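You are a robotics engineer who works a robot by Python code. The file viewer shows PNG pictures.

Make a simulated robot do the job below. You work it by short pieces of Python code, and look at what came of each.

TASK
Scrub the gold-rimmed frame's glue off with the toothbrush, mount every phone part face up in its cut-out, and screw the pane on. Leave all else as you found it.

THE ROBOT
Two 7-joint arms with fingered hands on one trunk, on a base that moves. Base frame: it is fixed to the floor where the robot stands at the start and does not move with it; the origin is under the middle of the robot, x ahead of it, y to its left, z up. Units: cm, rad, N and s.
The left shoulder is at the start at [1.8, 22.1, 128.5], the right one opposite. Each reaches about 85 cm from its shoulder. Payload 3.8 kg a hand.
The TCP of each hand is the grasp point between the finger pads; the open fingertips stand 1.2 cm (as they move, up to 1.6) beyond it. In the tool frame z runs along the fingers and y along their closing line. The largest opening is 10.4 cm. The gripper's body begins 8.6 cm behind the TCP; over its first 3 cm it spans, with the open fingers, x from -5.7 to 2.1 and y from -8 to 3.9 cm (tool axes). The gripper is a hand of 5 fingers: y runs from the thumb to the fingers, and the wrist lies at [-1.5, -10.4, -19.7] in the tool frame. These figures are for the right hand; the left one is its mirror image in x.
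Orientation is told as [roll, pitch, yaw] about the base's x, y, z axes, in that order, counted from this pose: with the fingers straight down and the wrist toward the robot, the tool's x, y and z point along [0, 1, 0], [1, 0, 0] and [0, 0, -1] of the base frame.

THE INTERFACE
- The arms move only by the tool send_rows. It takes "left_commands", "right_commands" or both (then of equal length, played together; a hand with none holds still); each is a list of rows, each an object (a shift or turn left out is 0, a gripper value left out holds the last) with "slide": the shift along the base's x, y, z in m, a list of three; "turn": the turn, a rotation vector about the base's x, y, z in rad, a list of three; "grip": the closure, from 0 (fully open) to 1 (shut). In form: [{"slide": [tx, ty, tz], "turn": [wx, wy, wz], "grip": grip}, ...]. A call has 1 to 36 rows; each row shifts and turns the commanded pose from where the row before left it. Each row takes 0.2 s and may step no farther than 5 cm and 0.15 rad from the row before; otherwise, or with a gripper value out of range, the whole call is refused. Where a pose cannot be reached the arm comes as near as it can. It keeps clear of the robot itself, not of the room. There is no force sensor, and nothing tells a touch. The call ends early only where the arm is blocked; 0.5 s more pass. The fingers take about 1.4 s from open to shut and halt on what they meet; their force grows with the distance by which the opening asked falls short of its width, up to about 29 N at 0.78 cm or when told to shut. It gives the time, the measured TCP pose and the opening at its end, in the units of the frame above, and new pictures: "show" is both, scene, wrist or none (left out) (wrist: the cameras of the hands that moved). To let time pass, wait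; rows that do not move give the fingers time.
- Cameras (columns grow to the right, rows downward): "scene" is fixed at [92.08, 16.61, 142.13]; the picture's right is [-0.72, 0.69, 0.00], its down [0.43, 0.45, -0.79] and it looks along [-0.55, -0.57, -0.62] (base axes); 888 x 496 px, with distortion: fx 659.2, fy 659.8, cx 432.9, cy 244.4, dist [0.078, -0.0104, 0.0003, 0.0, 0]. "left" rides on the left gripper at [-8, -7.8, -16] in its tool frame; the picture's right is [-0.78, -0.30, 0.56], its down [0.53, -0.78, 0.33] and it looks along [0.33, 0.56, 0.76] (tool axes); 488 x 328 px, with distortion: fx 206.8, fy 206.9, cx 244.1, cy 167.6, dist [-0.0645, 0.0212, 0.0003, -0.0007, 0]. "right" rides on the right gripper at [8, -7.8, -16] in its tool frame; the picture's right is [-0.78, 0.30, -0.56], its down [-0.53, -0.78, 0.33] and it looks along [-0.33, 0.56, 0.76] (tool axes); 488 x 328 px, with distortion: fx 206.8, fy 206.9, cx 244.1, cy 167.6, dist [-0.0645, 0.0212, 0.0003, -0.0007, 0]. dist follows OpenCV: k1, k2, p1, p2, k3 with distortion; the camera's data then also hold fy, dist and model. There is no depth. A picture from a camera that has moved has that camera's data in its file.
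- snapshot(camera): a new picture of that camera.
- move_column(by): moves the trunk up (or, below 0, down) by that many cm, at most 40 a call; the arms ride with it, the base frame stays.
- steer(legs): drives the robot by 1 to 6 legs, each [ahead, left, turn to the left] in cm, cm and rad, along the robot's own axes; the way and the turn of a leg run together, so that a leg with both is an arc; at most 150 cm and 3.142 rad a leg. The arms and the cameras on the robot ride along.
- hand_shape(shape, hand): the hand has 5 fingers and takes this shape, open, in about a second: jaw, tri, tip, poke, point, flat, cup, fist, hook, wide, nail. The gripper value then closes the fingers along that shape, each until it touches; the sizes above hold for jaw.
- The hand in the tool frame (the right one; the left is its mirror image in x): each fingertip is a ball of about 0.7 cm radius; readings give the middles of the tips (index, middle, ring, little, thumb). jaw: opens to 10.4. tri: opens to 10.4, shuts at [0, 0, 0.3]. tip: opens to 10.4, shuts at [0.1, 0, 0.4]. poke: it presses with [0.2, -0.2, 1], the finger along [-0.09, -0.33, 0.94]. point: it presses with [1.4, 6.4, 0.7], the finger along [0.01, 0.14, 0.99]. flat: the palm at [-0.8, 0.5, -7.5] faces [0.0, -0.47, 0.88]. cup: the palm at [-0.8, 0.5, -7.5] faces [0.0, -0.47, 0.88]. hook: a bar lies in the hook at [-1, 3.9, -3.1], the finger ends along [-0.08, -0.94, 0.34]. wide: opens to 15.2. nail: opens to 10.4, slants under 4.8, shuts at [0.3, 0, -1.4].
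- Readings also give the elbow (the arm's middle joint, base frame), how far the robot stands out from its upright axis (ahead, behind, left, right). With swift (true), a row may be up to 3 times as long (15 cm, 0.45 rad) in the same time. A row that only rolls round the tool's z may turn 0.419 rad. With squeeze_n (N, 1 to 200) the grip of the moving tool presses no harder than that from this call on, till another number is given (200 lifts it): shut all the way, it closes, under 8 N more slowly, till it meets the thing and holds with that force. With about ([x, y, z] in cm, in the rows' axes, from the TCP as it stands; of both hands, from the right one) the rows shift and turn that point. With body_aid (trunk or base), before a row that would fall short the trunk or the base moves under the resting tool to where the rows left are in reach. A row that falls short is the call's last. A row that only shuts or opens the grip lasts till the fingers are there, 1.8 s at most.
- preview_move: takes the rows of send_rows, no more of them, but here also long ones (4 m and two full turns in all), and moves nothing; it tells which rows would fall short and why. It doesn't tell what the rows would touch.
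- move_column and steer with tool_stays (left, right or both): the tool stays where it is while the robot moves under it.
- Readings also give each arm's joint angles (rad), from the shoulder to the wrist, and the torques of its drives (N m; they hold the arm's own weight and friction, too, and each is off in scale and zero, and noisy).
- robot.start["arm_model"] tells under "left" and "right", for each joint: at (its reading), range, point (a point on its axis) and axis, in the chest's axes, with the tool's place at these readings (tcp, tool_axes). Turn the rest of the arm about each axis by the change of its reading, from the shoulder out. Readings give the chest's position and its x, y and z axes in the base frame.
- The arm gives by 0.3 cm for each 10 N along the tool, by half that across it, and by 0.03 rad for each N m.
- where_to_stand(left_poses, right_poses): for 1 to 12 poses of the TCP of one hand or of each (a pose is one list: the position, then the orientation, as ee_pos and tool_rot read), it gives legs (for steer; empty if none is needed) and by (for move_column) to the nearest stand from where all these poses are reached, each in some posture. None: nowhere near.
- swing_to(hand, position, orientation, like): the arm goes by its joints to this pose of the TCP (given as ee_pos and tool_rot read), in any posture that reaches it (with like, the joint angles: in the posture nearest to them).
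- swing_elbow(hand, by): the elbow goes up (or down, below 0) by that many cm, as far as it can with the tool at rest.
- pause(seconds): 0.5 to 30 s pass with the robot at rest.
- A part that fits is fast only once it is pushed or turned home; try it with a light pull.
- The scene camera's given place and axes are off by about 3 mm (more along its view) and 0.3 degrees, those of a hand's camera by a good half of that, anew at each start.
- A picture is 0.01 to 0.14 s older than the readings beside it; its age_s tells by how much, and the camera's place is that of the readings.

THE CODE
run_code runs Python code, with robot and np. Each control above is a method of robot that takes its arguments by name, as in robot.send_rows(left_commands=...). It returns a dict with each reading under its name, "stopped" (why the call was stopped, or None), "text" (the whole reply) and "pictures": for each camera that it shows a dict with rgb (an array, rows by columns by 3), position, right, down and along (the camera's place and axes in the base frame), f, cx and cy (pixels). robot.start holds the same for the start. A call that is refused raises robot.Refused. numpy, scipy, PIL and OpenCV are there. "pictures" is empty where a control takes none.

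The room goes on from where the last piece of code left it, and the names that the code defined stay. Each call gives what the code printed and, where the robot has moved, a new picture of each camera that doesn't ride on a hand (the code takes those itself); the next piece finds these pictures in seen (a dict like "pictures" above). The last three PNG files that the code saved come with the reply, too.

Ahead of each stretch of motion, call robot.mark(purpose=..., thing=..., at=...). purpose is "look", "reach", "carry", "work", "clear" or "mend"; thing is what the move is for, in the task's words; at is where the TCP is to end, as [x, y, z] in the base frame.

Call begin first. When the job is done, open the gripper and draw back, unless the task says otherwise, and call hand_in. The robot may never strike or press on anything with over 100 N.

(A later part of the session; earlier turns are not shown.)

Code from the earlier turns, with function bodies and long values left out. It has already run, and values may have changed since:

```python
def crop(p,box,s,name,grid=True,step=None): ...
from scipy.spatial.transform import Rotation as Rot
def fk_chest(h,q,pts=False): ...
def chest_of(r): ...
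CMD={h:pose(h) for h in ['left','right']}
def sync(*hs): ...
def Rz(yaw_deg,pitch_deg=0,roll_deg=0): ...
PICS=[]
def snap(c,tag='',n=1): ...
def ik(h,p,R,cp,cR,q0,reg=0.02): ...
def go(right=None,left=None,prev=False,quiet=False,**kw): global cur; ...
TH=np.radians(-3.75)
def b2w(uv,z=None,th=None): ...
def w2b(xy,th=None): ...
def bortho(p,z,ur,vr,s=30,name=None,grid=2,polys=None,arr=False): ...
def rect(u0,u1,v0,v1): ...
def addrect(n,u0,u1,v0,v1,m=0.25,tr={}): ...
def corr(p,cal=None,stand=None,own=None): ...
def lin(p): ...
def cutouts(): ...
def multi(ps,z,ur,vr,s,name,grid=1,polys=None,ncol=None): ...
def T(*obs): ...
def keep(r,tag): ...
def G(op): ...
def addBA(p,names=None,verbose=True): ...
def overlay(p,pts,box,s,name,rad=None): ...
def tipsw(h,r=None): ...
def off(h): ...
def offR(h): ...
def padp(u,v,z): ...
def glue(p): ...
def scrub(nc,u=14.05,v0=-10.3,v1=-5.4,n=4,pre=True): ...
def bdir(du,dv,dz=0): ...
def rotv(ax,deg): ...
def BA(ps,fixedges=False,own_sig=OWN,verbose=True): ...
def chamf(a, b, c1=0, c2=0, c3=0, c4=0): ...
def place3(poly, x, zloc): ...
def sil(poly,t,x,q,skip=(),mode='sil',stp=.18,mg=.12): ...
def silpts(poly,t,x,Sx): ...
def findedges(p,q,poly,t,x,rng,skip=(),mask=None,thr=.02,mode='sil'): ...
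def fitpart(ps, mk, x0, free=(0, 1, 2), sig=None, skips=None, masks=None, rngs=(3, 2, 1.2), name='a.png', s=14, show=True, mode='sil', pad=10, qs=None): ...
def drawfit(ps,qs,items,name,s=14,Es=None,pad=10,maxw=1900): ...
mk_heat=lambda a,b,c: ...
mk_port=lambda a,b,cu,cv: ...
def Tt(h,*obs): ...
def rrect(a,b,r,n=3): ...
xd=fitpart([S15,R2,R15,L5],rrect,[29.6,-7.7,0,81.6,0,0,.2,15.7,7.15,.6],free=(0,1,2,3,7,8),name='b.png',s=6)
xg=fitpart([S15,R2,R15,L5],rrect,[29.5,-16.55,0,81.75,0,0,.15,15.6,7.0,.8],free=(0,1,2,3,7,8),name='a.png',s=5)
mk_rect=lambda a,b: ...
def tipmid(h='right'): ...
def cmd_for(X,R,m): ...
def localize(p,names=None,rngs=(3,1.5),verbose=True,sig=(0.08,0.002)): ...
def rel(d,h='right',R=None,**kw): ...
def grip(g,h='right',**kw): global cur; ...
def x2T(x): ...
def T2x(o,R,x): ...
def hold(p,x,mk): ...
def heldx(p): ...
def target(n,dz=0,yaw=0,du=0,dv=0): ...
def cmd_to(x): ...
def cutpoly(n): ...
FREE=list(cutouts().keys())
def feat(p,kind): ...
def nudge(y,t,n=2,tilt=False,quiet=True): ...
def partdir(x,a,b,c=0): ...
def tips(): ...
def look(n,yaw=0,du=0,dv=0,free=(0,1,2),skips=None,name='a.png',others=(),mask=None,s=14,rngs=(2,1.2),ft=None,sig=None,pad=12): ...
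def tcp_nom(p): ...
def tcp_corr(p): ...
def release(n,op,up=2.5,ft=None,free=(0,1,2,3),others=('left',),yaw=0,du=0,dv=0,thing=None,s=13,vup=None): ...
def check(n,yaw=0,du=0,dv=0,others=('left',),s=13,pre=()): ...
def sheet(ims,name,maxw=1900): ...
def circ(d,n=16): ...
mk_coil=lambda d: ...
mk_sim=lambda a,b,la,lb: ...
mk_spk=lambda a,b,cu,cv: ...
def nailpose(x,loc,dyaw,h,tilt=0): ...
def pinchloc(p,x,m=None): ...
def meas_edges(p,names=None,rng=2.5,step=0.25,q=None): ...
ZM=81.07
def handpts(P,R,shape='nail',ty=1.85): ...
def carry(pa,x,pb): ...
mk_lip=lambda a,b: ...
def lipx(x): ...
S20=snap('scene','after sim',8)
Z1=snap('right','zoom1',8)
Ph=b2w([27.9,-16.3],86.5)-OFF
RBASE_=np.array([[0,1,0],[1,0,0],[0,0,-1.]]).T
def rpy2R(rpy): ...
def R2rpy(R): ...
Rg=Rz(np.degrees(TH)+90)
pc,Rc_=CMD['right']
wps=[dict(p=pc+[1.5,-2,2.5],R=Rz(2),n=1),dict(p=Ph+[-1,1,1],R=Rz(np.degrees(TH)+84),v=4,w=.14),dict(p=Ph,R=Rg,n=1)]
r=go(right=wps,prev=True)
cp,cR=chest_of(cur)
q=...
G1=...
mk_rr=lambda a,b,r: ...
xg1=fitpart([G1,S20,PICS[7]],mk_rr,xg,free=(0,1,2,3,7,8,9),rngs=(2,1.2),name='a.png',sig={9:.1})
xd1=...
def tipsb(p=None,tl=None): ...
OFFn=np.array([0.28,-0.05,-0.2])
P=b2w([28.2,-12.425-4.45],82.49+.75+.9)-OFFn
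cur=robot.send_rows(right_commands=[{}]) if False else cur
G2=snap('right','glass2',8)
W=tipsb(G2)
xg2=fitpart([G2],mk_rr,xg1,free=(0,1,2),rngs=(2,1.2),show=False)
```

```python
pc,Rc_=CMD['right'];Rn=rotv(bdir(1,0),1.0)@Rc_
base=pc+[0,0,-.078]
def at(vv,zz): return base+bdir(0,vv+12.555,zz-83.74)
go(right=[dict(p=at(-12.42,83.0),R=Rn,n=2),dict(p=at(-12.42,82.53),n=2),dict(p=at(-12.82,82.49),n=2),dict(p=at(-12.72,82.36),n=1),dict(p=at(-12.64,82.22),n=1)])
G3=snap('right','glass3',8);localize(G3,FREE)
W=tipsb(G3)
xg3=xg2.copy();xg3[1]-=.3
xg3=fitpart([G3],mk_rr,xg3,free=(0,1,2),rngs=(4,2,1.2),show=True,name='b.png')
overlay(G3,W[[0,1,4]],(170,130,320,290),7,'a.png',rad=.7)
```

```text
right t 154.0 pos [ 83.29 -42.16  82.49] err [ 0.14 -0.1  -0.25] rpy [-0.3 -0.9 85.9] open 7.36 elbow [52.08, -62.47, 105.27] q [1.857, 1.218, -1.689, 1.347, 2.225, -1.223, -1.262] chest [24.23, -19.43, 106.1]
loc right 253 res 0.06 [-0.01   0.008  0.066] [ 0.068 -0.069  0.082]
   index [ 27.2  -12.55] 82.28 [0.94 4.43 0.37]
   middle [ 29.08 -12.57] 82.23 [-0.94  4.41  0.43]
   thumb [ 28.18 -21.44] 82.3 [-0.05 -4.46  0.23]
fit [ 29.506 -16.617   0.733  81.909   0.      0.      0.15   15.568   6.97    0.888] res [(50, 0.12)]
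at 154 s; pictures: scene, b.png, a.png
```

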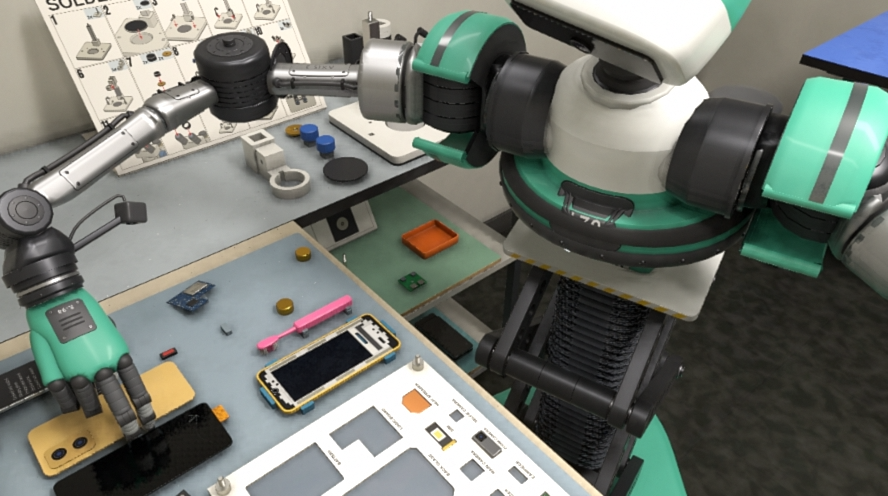

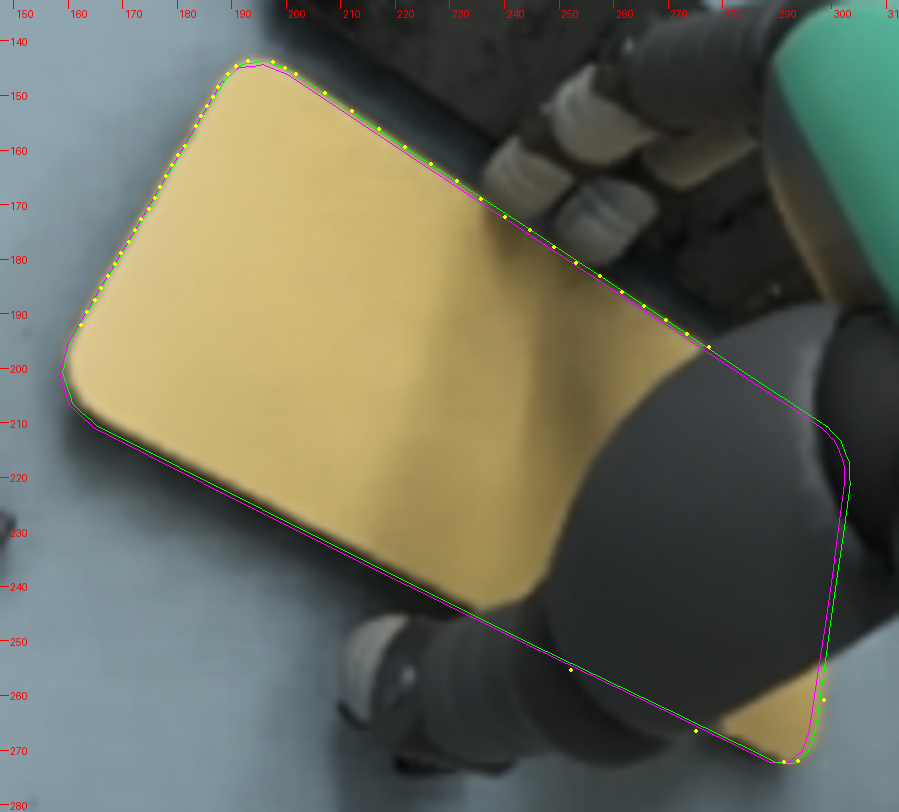

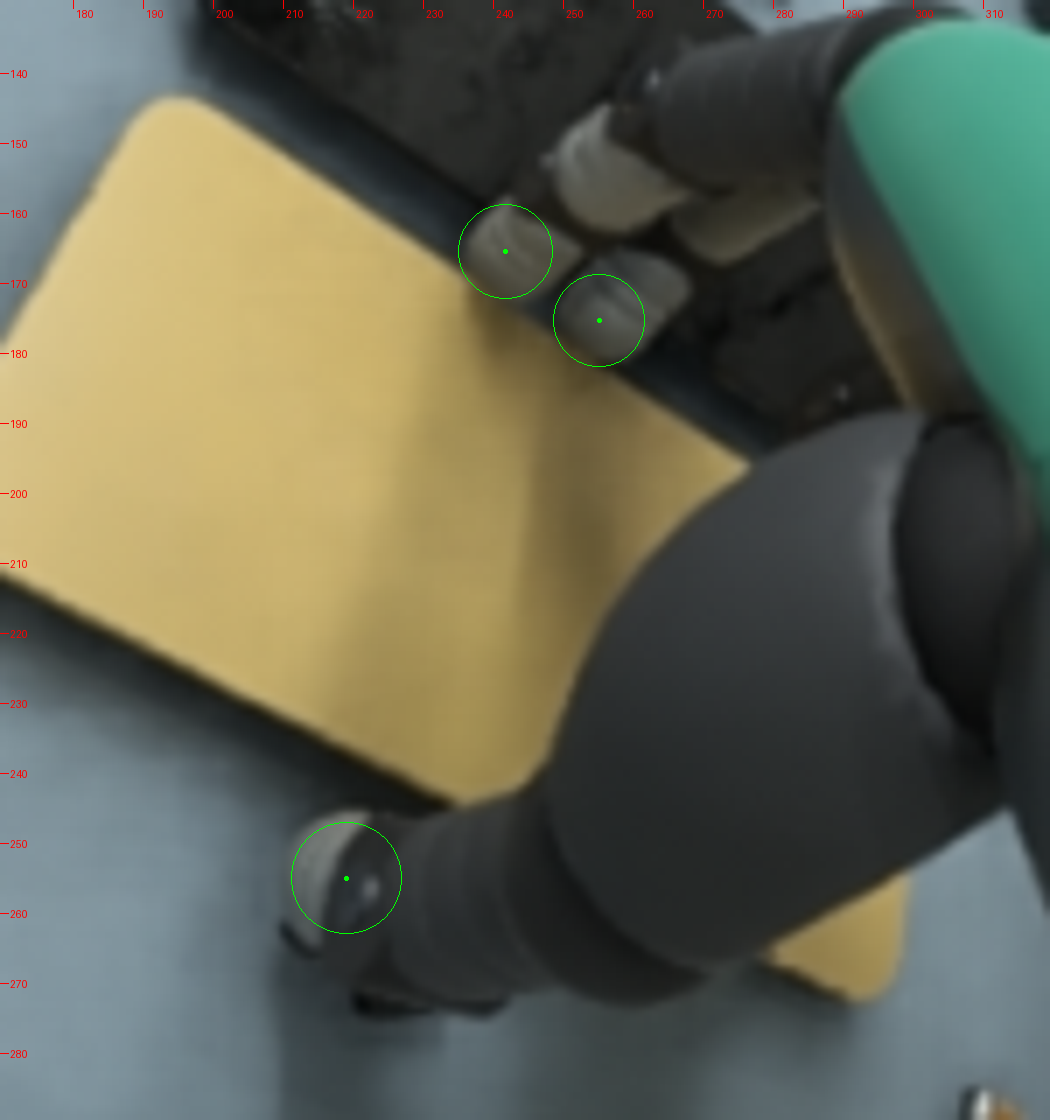

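```python
SG3=snap('scene','glass3',8)
xg3=fitpart([G3,SG3],mk_rr,xg3,free=(0,1,2,3,4,5),rngs=(3,2,1.2),show=True,name='b.png')
xd3=fitpart([G3,SG3],mk_rr,xd1,free=(0,1,2,3,4,5),rngs=(2,1.2),show=False)
```

```text
fit [ 29.499 -16.56    0.562  81.974  -2.335   0.097   0.15   15.568   6.97    0.888] res [(66, 0.11), (97, 0.08)]
fit [29.2   -8.255  0.013 81.834  0.195 -0.057  0.2   15.734  7.178  0.613] res [(56, 0.07), (73, 0.07)]
at 154 s; pictures: b.png
```

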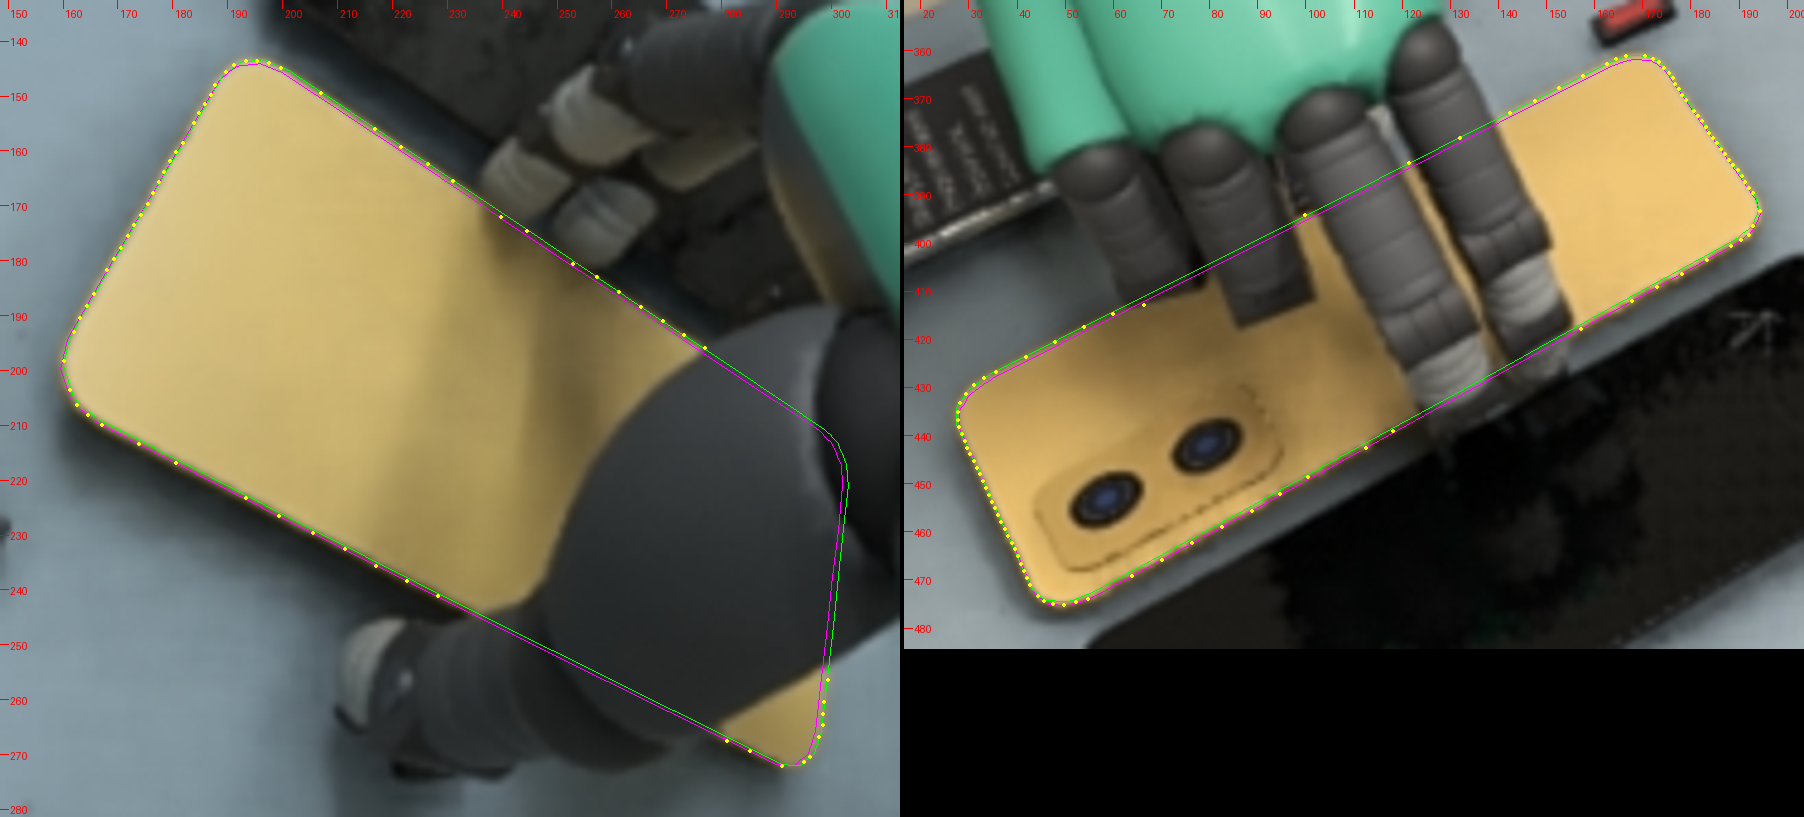

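```python
pc,Rc_=CMD['right']
go(right=[dict(p=pc+bdir(0,-.36,0),n=2),dict(p=pc+bdir(0,-.14,-.02),n=1),dict(p=pc+bdir(0,-.12,-.16),n=1)])
G4=snap('right','glass4',8);localize(G4,FREE);SG4=snap('scene','glass4',8)
W=tipsb(G4)
xg4=xg3.copy();xg4[1]-=.3;xg4[3]=81.91;xg4[4]=0
xg4=fitpart([G4,SG4],mk_rr,xg4,free=(0,1,2,3,4,5),rngs=(3,2,1.2),show=True,name='b.png')
```

```text
right t 155.3 pos [ 83.4  -42.21  82.4 ] err [ 0.25 -0.03 -0.18] rpy [-0.2 -0.9 85.8] open 7.36 elbow [52.45, -62.25, 105.35] q [1.916, 1.218, -1.765, 1.347, 2.253, -1.211, -1.274] chest [24.27, -19.45, 105.97]
loc right 248 res 0.05 [-0.054 -0.089 -0.063] [-0.023 -0.033 -0.001]
   index [ 27.25 -12.68] 82.08 [0.94 4.43 0.37]
   middle [ 29.14 -12.7 ] 82.03 [-0.94  4.41  0.43]
   thumb [ 28.23 -21.57] 82.1 [-0.05 -4.46  0.23]
fit [ 29.608 -16.818   2.005  81.902   0.322   0.022   0.15   15.568   6.97    0.888] res [(73, 0.1), (101, 0.09)]
at 155 s; pictures: scene, b.png
```

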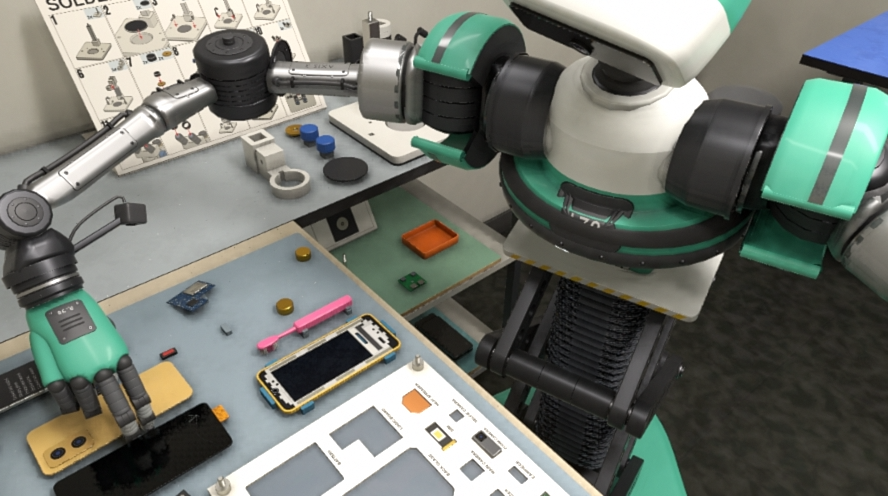

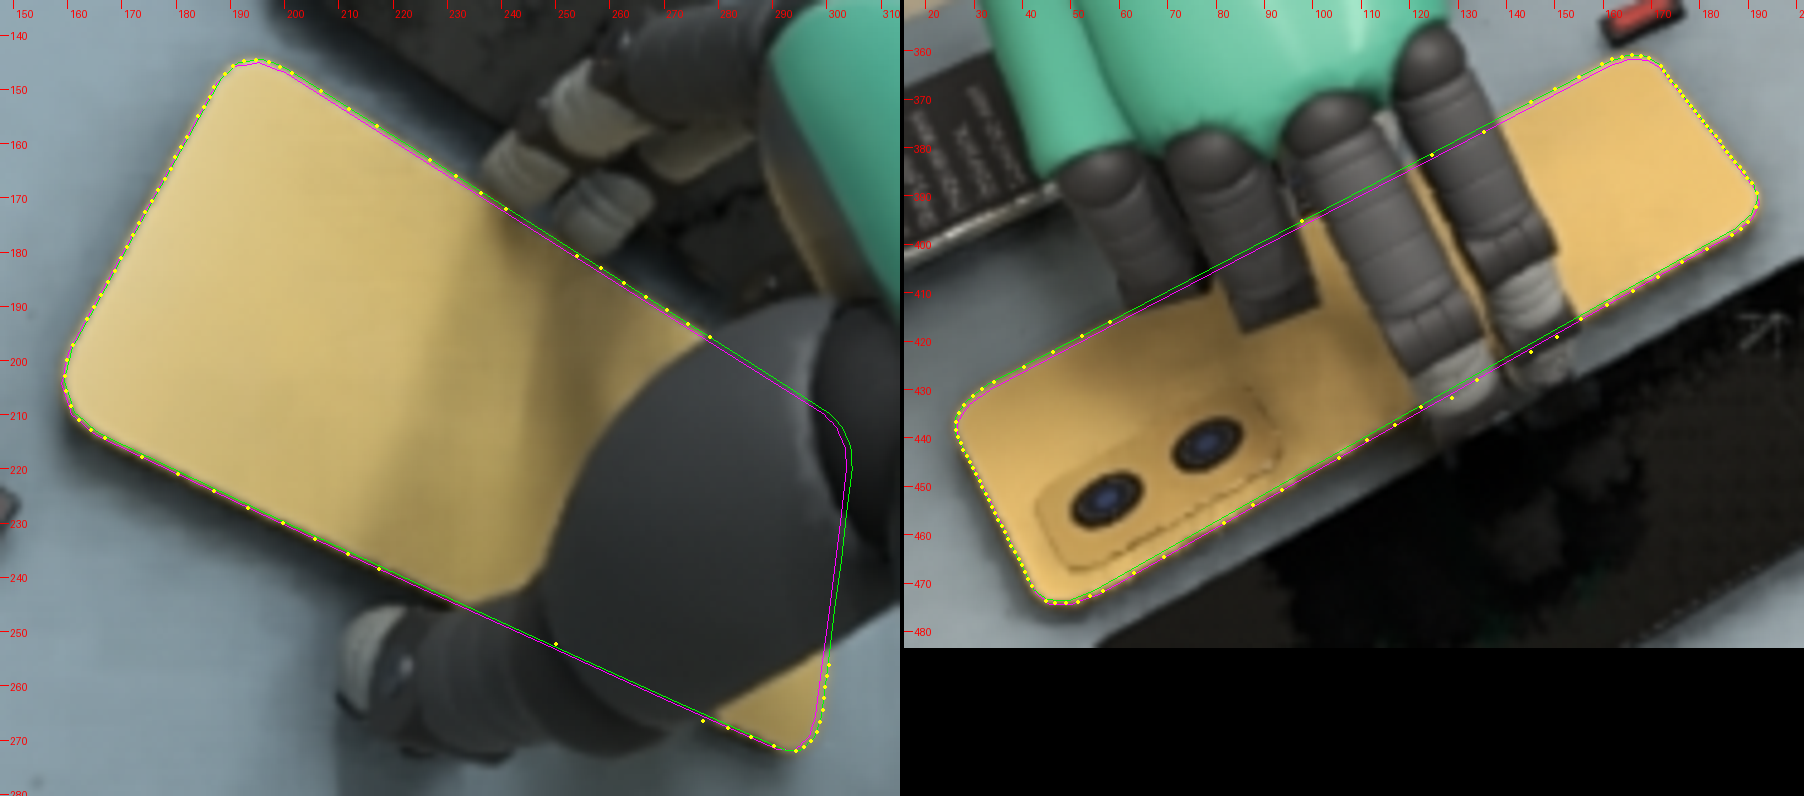

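```python
grip(1,squeeze_n=10)
G5=snap('right','glass5',8);localize(G5,FREE);SG5=snap('scene','glass5',8)
W=tipsb(G5)
xg5=xg4.copy();xg5[1]-=.25;xg5[2]=1
xg5=fitpart([G5,SG5],mk_rr,xg5,free=(0,1,2,3,4,5),rngs=(4,3,2,1.2),show=True,name='b.png')
```

```text
grip 156.3 open 6.3 [0.93, 3.8, 0.42] [-0.87, 4.04, 0.37] [0.02, -4.0, 0.33] pos [83.46, -42.32, 82.53] None
loc right 235 res 0.05 [0.012 0.019 0.019] [ 0.014  0.041 -0.064]
   index [ 27.25 -13.31] 82.09 [0.93 3.8  0.42]
   middle [ 29.05 -13.08] 82.15 [-0.87  4.04  0.37]
   thumb [ 28.15 -21.12] 82.07 [ 0.02 -4.    0.33]
fit [ 29.679 -17.094   3.467  81.908   0.156   0.029   0.15   15.568   6.97    0.888] res [(67, 0.1), (92, 0.08)]
at 156 s; pictures: scene, b.png
```

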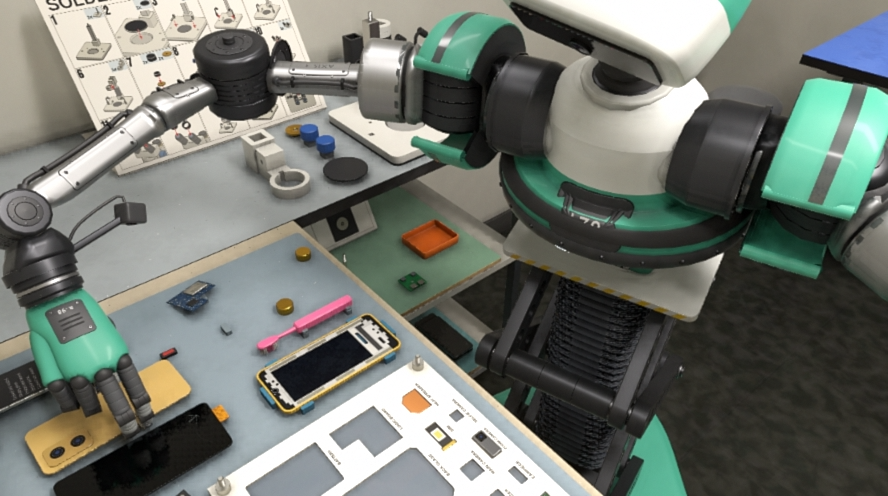

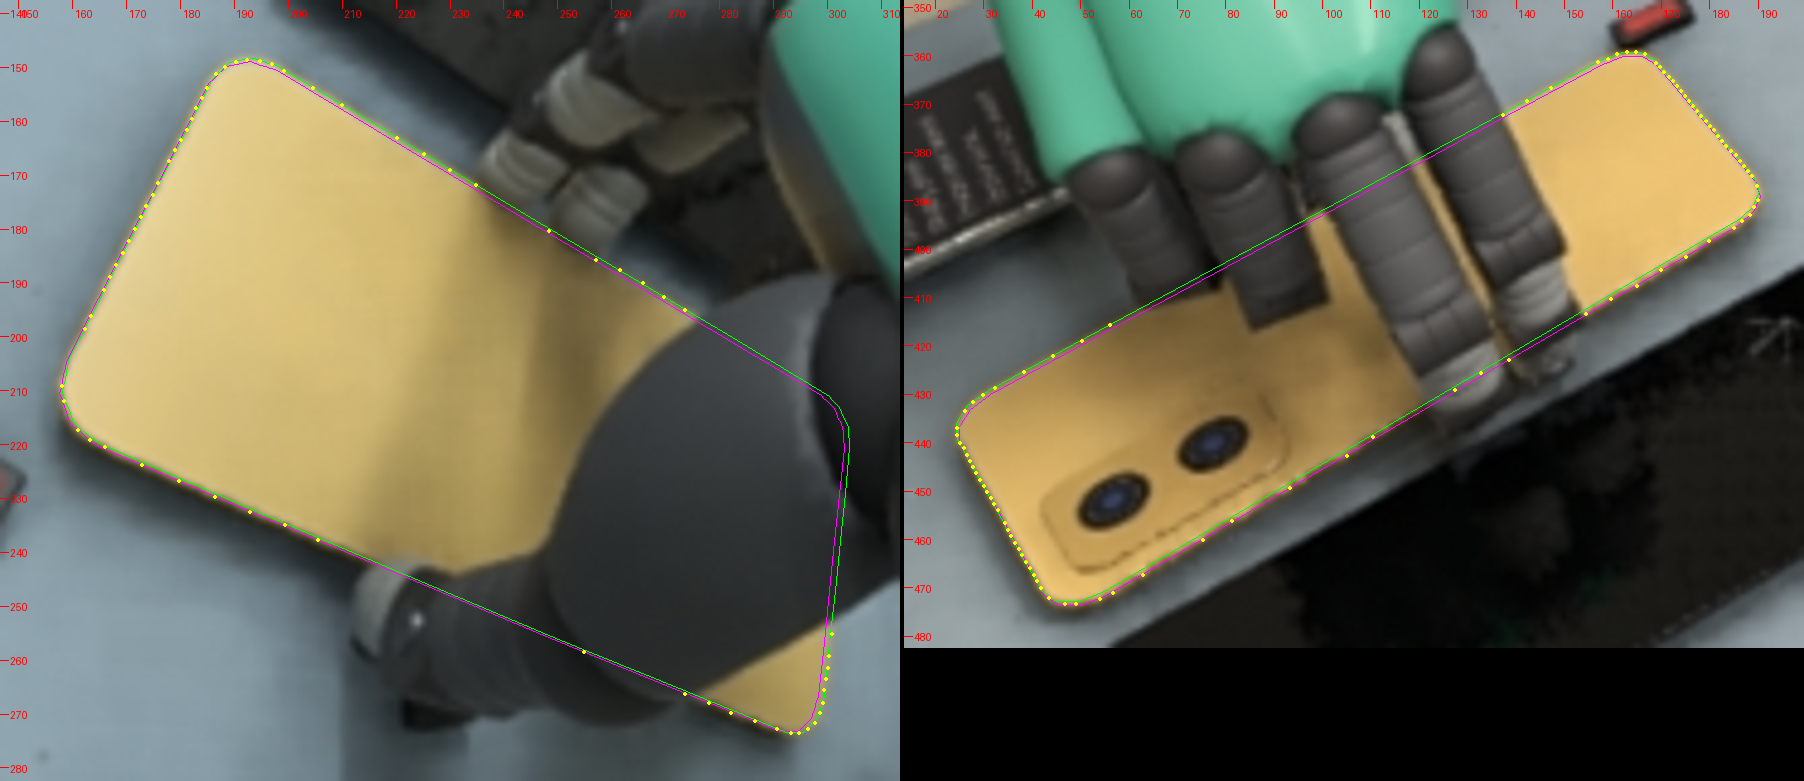

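```python
hold(G5,xg5,mk_rr)
Pt,Rt=cmd_to(target('glass',1.2,0))
robot.mark(purpose='carry',thing='back glass',at=list(map(float,Pt-[0,0,.6])))
pc,Rc_=CMD['right']
go(right=[dict(p=pc+[0,0,.5],n=1),dict(p=pc+[0,0,2.2],n=2)])
G6=snap('right','glass6',8);localize(G6,FREE);SG6=snap('scene','glass6',8)
W=tipsb(G6)
x=heldx(G6);print(np.round(x,3))
xg6=fitpart([G6,SG6],mk_rr,x,free=(0,1,2,3,4,5),rngs=(5,3,2,1.2),show=True,name='b.png')
```

```text
in tool [-1.504  0.02   0.56 ]
right t 157.4 pos [ 83.4  -42.31  84.64] err [ 0.25 -0.13 -0.14] rpy [-0.1 -0.7 85.9] open 3.98 elbow [52.47, -62.62, 105.83] q [1.944, 1.222, -1.738, 1.349, 2.239, -1.257, -1.243] chest [24.25, -19.46, 105.98]
loc right 293 res 0.04 [ 0.059  0.146 -0.017] [ 0.007 -0.045  0.061]
   index [ 27.3  -14.69] 84.3 [0.9  2.46 0.37]
   middle [ 29.11 -14.3 ] 84.25 [-0.91  2.85  0.43]
   thumb [ 28.2  -19.86] 84.38 [-0.01 -2.71  0.23]
[ 29.7   -17.131   3.439  84.086   0.073   0.05    0.15   15.568   6.97    0.888]
fit [ 29.592 -17.243   1.269  83.442   1.279  -1.603   0.15   15.568   6.97    0.888] res [(24, 0.4), (22, 0.13)]
at 159 s; pictures: scene, b.png
```

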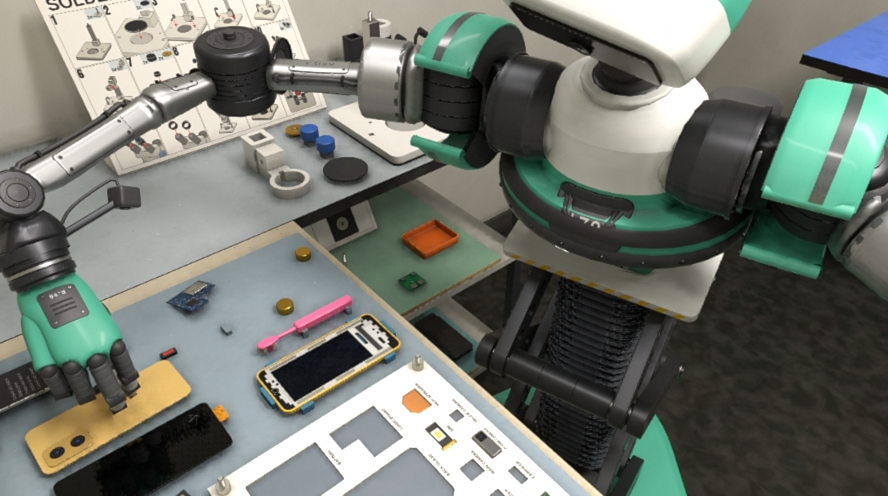

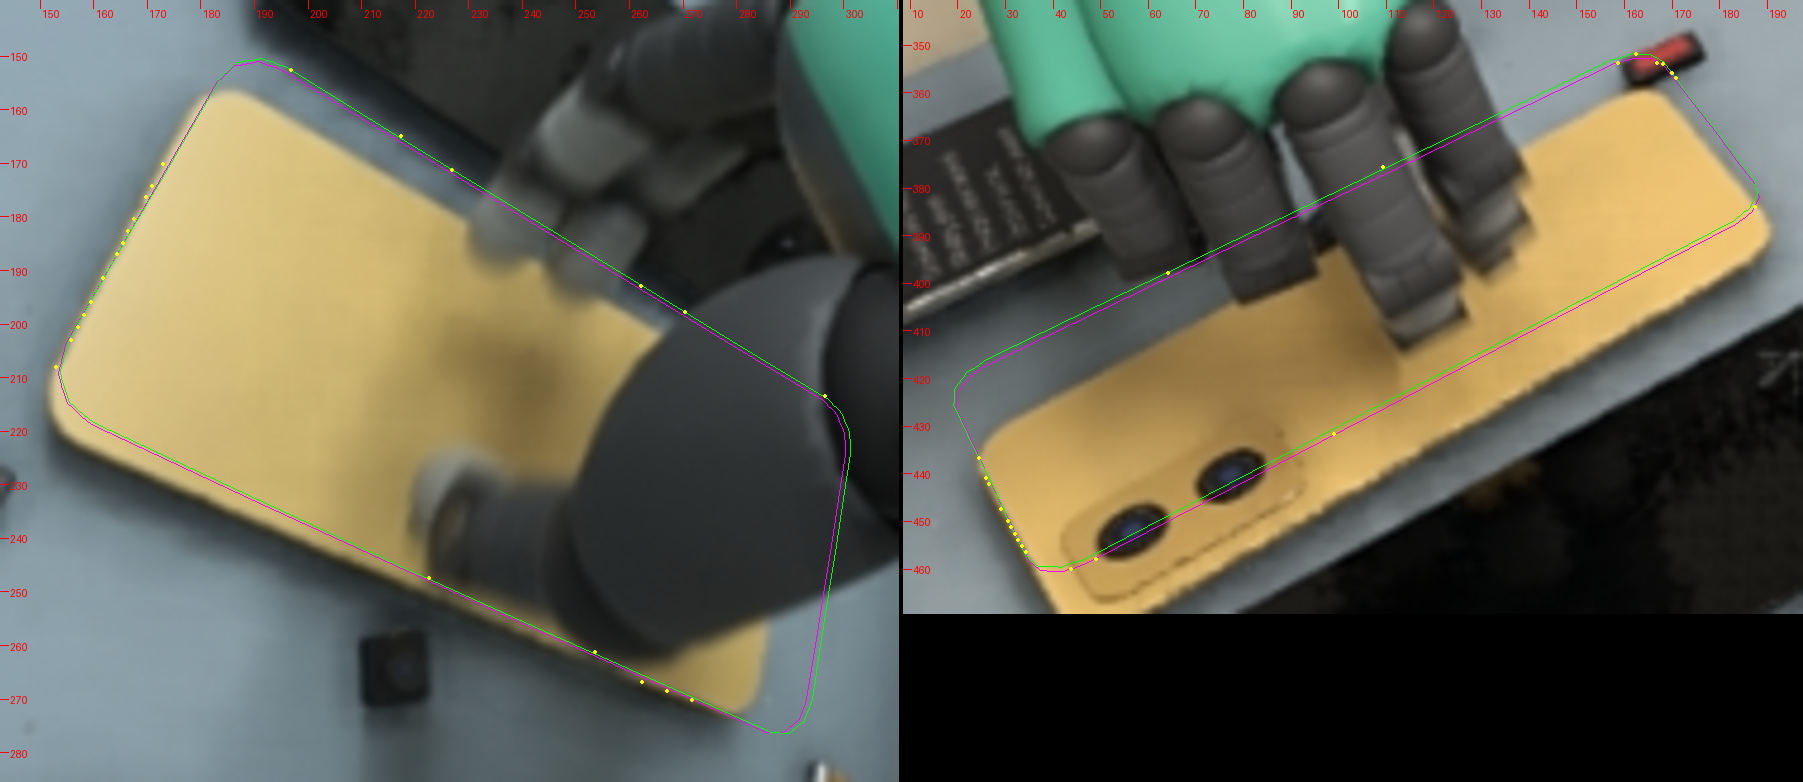

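```python
G6=snap('right','glass6',8);localize(G6,FREE);SG6=snap('scene','glass6',8)
xg6=fitpart([G6,SG6],mk_rr,xg5,free=(0,1,2,3,4,5),rngs=(3,2,1.2),show=False)
xs=fitpart([G6,S20,Z1],mk_rect,[29.7,-21.7,30,ZM,0,0,.35,1.2,1.2],free=(0,1,2,6,7,8),rngs=(3,2,1.2),sig={6:.15,7:.05,8:.05},name='a.png')
print(np.round(w2b(place3(mk_rect(*xs[7:]),xs,0)[0]),2))
print(cur['right_opening'])
```

```text
loc right 292 res 0.05 [ 0.062  0.137 -0.029] [ 0.013 -0.034  0.068]
fit [ 29.678 -17.082   3.124  81.895   0.308   0.002   0.15   15.568   6.97    0.888] res [(76, 0.1), (103, 0.07)]
fit [ 29.7   -21.823  26.798  81.07    0.      0.      0.489   1.124   1.209] res [(8, 0.37), (19, 0.12), (17, 0.14)]
[[ 29.47 -22.62]
 [ 30.47 -22.11]
 [ 29.93 -21.03]
 [ 28.93 -21.54]]
3.98
at 159 s; pictures: a.png
```

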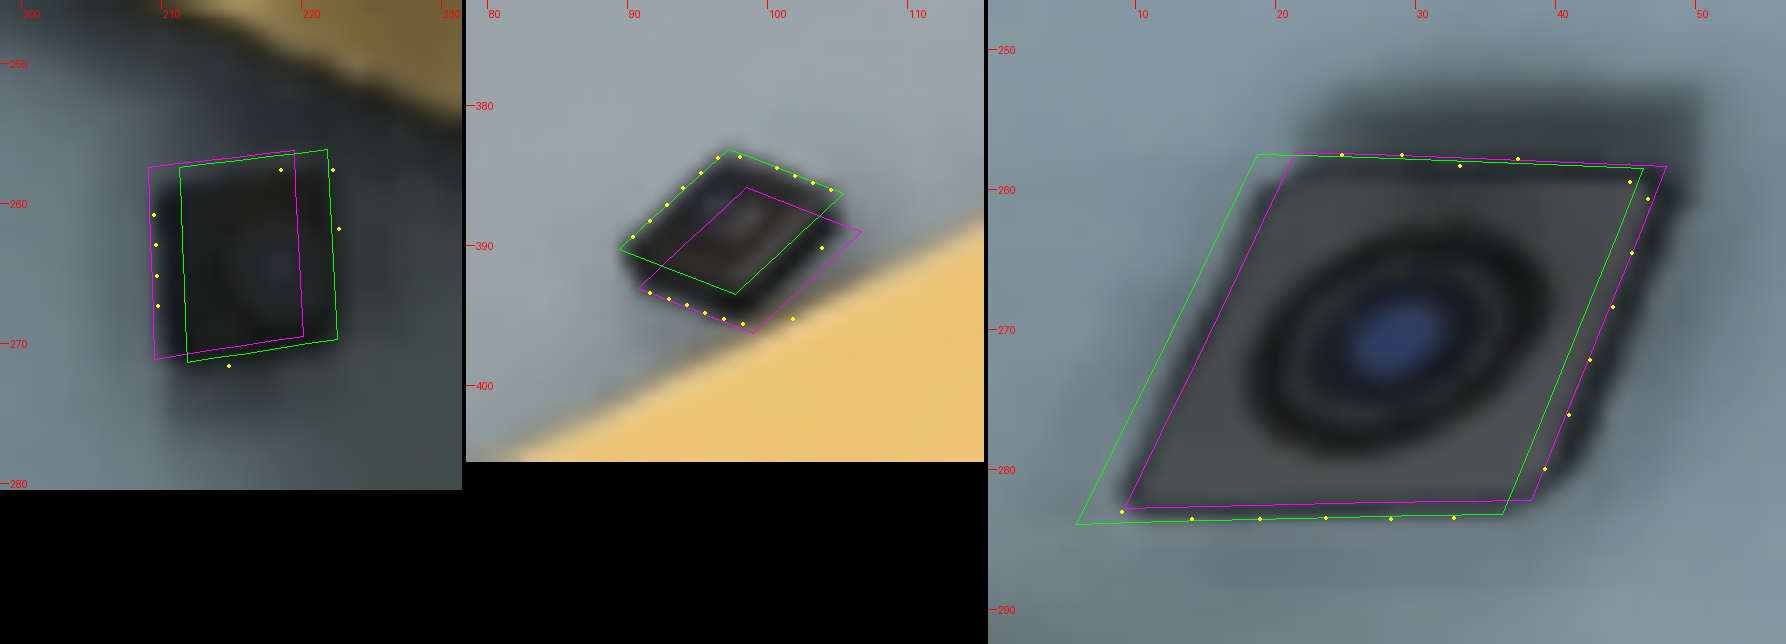

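```python
robot.mark(purpose='mend',thing='back glass',at=list(map(float,b2w([31.25,-17.0],82.2))))
pc,Rc_=CMD['right']
Rn=rotv([0,0,1],3.1)@Rc_
# in G4/G6 the pinch middle stood at about (28.2,-17.11) for this command
pn=pc+bdir(3.08,0.10,0)
go(right=[dict(p=pn+[0,0,-.9],R=Rn,n=4,g0=G(3),g=G(7.5))])
G7=snap('right','glass7',8);localize(G7,FREE)
W=tipsb(G7)
xg7=fitpart([G7],mk_rr,xg6,free=(0,1,2),rngs=(2,1.2),show=False)
o,Rx=x2T(xg7);print(np.round((W[[0,1,4]]-o)@Rx,2))
overlay(G7,W[[0,1,4]],(170,130,320,290),6,'a.png',rad=.7)
```

```text
right t 160.1 pos [ 86.28 -42.37  83.7 ] err [ 0.05 -0.08 -0.18] rpy [ 0.1 -0.9 88.9] open 6.03 elbow [55.46, -59.73, 105.59] q [1.89, 1.079, -1.714, 1.114, 2.285, -1.33, -1.374] chest [24.24, -19.46, 105.99]
loc right 248 res 0.04 [ 0.011 -0.008  0.024] [-0.042 -0.02   0.046]
   index [ 30.23 -13.14] 83.3 [0.82 3.85 0.39]
   middle [ 31.89 -13.04] 83.28 [-0.84  3.86  0.41]
   thumb [ 31.37 -20.82] 83.11 [ 0.08 -3.88  0.44]
fit [ 29.67  -17.06    3.028  81.895   0.308   0.002   0.15   15.568   6.97    0.888] res [(63, 0.1)]
[[ 0.77  3.89  1.38]
 [ 2.43  3.9   1.36]
 [ 1.5  -3.84  1.24]]
at 160 s; pictures: scene, a.png
```

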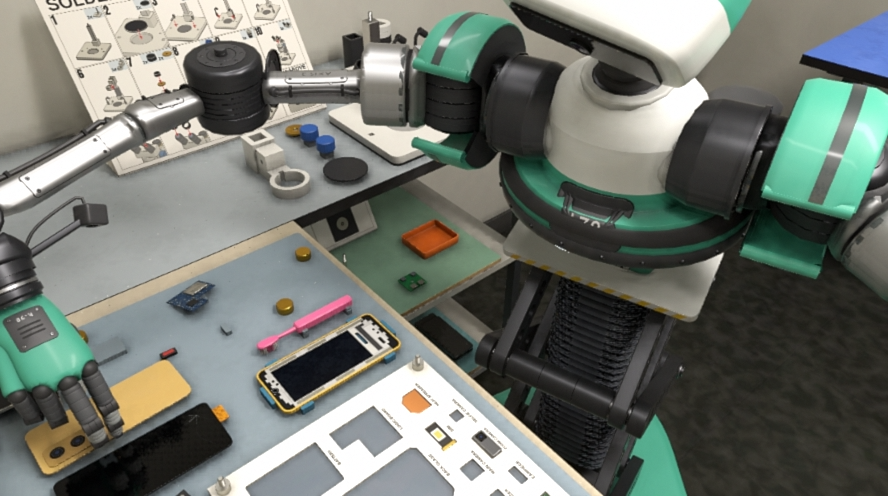

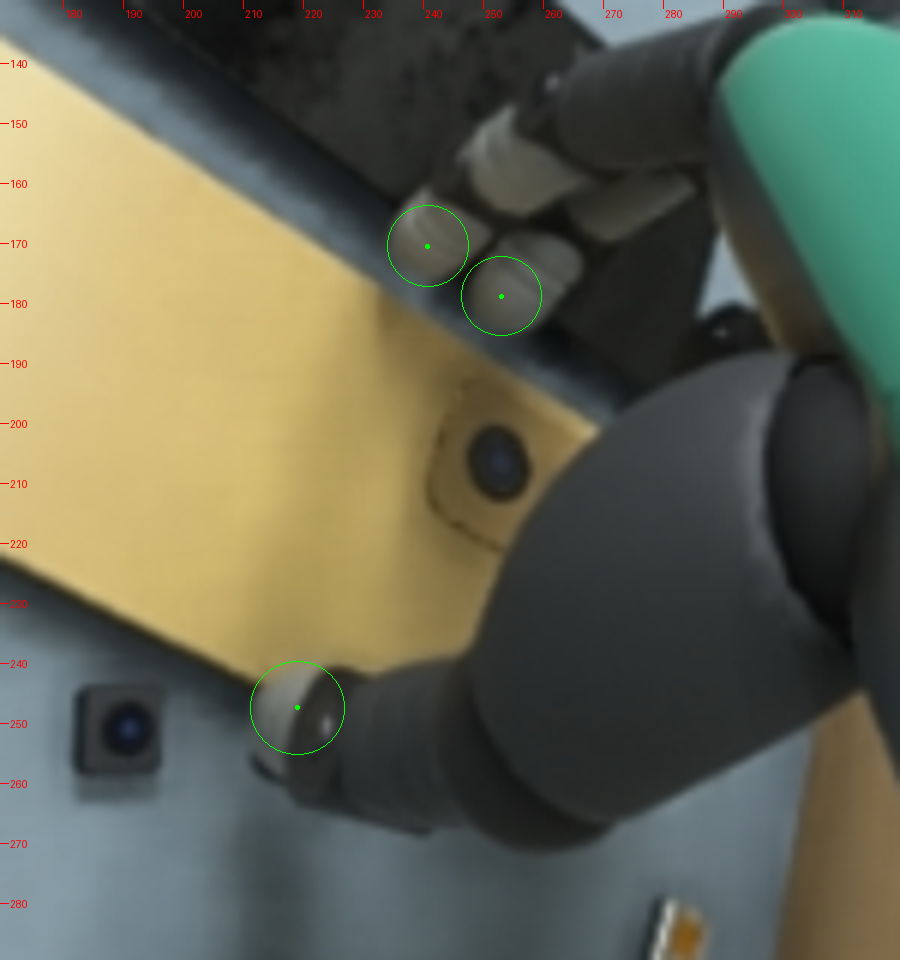

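```python
grip(G(7.55))
G7=snap('right','glass7',8);localize(G7,FREE)
W=tipsb(G7)
xg7=fitpart([G7],mk_rr,xg6,free=(0,1,2),rngs=(2,1.2),show=False)
o,Rx=x2T(xg7);print(np.round((W[[0,1,4]]-o)@Rx,2))
```

```text
grip 160.5 open 7.75 [0.86, 4.44, 0.37] [-0.9, 4.36, 0.45] [-0.03, -4.65, 0.26] pos [86.28, -42.35, 83.68] None
loc right 246 res 0.04 [ 0.017 -0.007  0.041] [-0.086 -0.035  0.05 ]
   index [ 30.17 -12.54] 83.31 [0.86 4.44 0.37]
   middle [ 31.93 -12.53] 83.23 [-0.9   4.36  0.45]
   thumb [ 31.53 -21.57] 83.28 [-0.03 -4.65  0.26]
fit [ 29.669 -17.059   3.103  81.895   0.308   0.002   0.15   15.568   6.97    0.888] res [(60, 0.1)]
[[ 0.75  4.5   1.39]
 [ 2.51  4.41  1.31]
 [ 1.61 -4.6   1.41]]
at 161 s; pictures: scene
```

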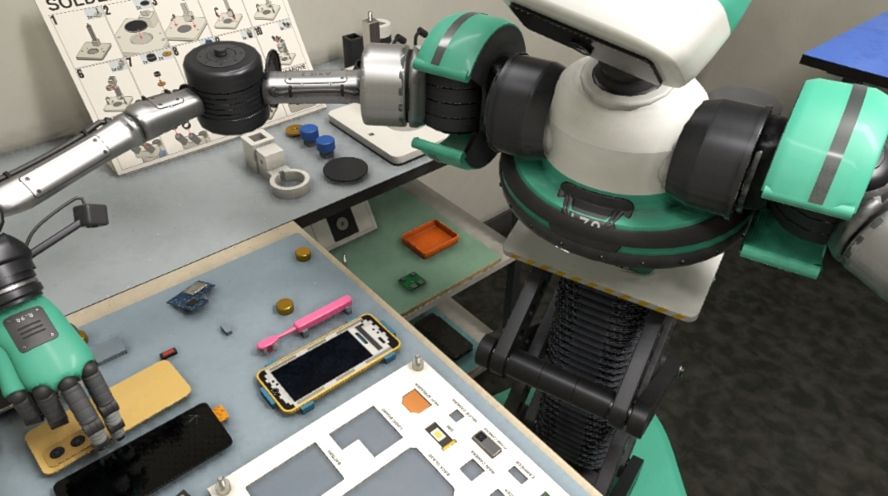

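```python
pc,Rc_=CMD['right']
go(right=[dict(p=pc+bdir(-.12,-.13,-.5),n=1),dict(p=pc+bdir(-.12,-.13,-1.44),n=3)])
G8=snap('right','glass8',8);localize(G8,FREE);W=tipsb(G8)
SG8=snap('scene','glass8',6)
xg8=fitpart([G8,SG8],mk_rr,xg7,free=(0,1,2,3,4,5),rngs=(2,1.2),show=False)
o,Rx=x2T(xg8);print(np.round((W[[0,1,4]]-o)@Rx,2))
if abs(xg8[4])<1:
    grip(1,squeeze_n=8)
    G9=snap('right','glass9',8);localize(G9,FREE);W=tipsb(G9);SG9=snap('scene','glass9',6)
    xg9=fitpart([G9,SG9],mk_rr,xg8,free=(0,1,2,3,4,5),rngs=(3,2,1.2),name='b.png')
    o,Rx=x2T(xg9);print(np.round((W[[0,1,4]]-o)@Rx,2))
```

```text
right t 161.8 pos [ 86.31 -42.58  82.17] err [ 0.21 -0.17 -0.27] rpy [-0.1 -0.9 88.9] open 7.74 elbow [55.31, -59.8, 105.0] q [1.859, 1.086, -1.71, 1.119, 2.285, -1.307, -1.393] chest [24.24, -19.46, 105.99]
loc right 206 res 0.04 [-0.076  0.107  0.026] [ 0.005 -0.053 -0.04 ]
   index [ 30.02 -12.78] 81.97 [0.86 4.44 0.37]
   middle [ 31.78 -12.77] 81.89 [-0.9   4.36  0.45]
   thumb [ 31.37 -21.81] 81.93 [-0.03 -4.65  0.26]
fit [ 29.676 -17.081   3.056  81.895   0.19    0.036   0.15   15.568   6.97    0.888] res [(65, 0.12), (93, 0.08)]
[[ 0.57  4.28  0.06]
 [ 2.33  4.2  -0.01]
 [ 1.44 -4.81  0.05]]
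grip 163.0 open 6.65 [0.92, 3.87, 0.38] [-0.88, 3.87, 0.39] [-0.02, -4.13, 0.28] pos [86.31, -42.56, 82.15] None
loc right 206 res 0.04 [-0.08   0.07   0.007] [-0.015 -0.058 -0.041]
   index [ 29.99 -13.37] 81.9 [0.92 3.87 0.38]
   middle [ 31.79 -13.27] 81.89 [-0.88  3.87  0.39]
   thumb [ 31.34 -21.31] 81.87 [-0.02 -4.13  0.28]
fit [ 29.647 -17.366   2.236  81.901   0.14    0.039   0.15   15.568   6.97    0.888] res [(61, 0.11), (96, 0.08)]
[[ 0.5   3.98 -0.01]
 [ 2.3   4.   -0.02]
 [ 1.54 -4.01 -0.02]]
at 163 s; pictures: scene, b.png
```

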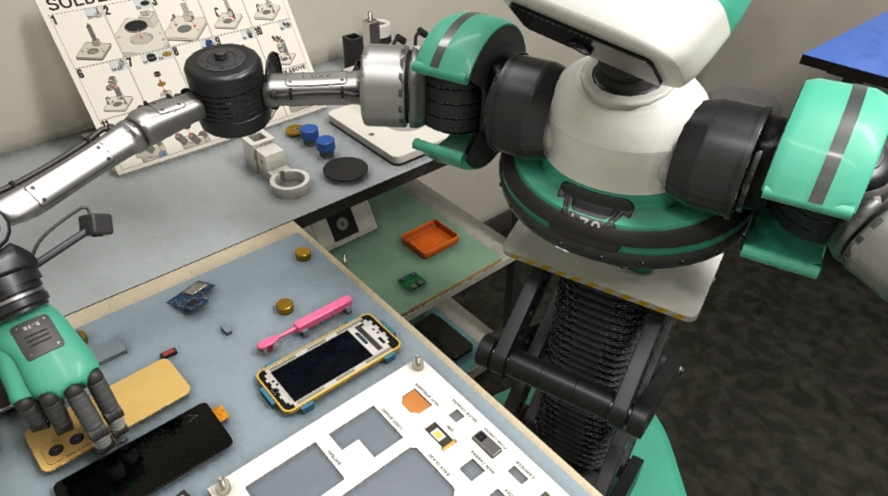

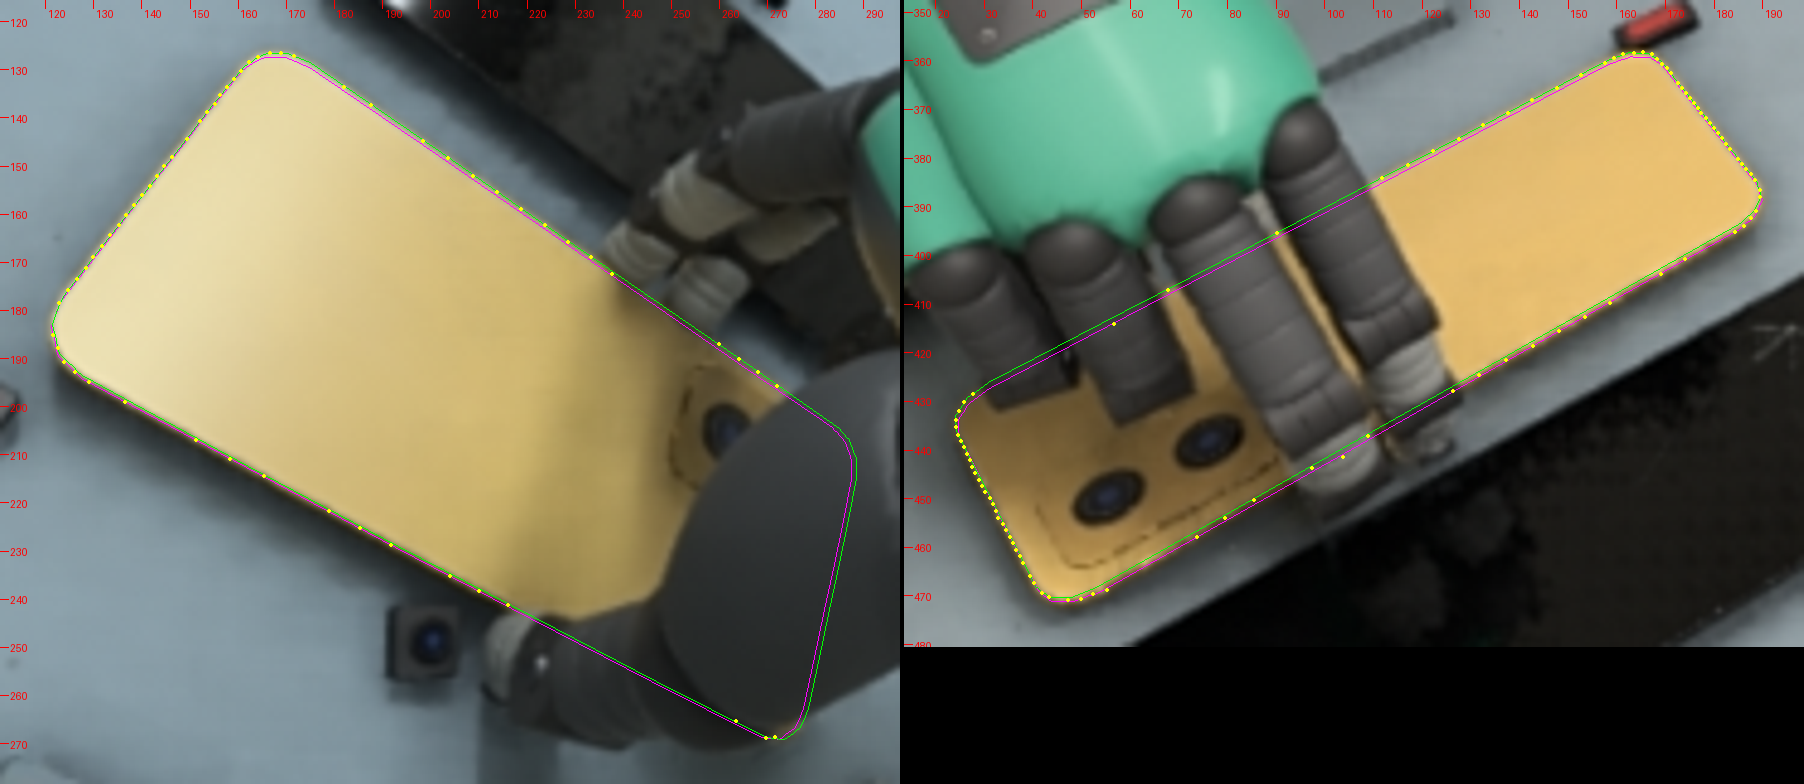

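```python
hold(G9,xg9,mk_rr)
Pt,Rt=cmd_to(target('glass',1.2,0))
robot.mark(purpose='carry',thing='back glass',at=list(map(float,Pt-[0,0,.4])))
pc,Rc_=CMD['right']
go(right=[dict(p=pc+[0,0,.3],n=1),dict(p=pc+[0,0,1.2],n=2)])
G10=snap('right','glass10',8);localize(G10,FREE);SG10=snap('scene','glass10',8)
W=tipsb(G10)
x=heldx(G10);print(np.round(x,3))
xg10=fitpart([G10,SG10],mk_rr,x,free=(0,1,2,3,4,5),rngs=(5,3,2,1.2),show=True,name='b.png')
o,Rx=x2T(xg10);print(np.round((W[[0,1,4]]-o)@Rx,2))
```

```text
in tool [ 1.468 -0.105  0.313]
right t 164.1 pos [ 86.23 -42.5   83.36] err [ 0.13 -0.09 -0.28] rpy [ 0.1 -0.8 88.9] open 6.64 elbow [55.25, -59.92, 105.36] q [1.876, 1.089, -1.7, 1.126, 2.276, -1.326, -1.374] chest [24.26, -19.45, 105.98]
loc right 243 res 0.04 [-0.005  0.165 -0.016] [ 0.03  -0.068 -0.01 ]
   index [ 29.97 -13.32] 83.07 [0.92 3.87 0.38]
   middle [ 31.71 -13.25] 82.95 [-0.83  3.85  0.5 ]
   thumb [ 31.32 -21.27] 83.04 [-0.02 -4.13  0.28]
[ 29.624 -17.323   2.243  83.075   0.159   0.022   0.15   15.568   6.97    0.888]
fit [ 29.616 -17.323   2.107  83.023   0.237  -1.349   0.15   15.568   6.97    0.888] res [(61, 0.1), (94, 0.1)]
[[ 0.5   3.98  0.02]
 [ 2.24  3.99 -0.14]
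 [ 1.55 -4.    0.  ]]
at 164 s; pictures: scene, b.png
```

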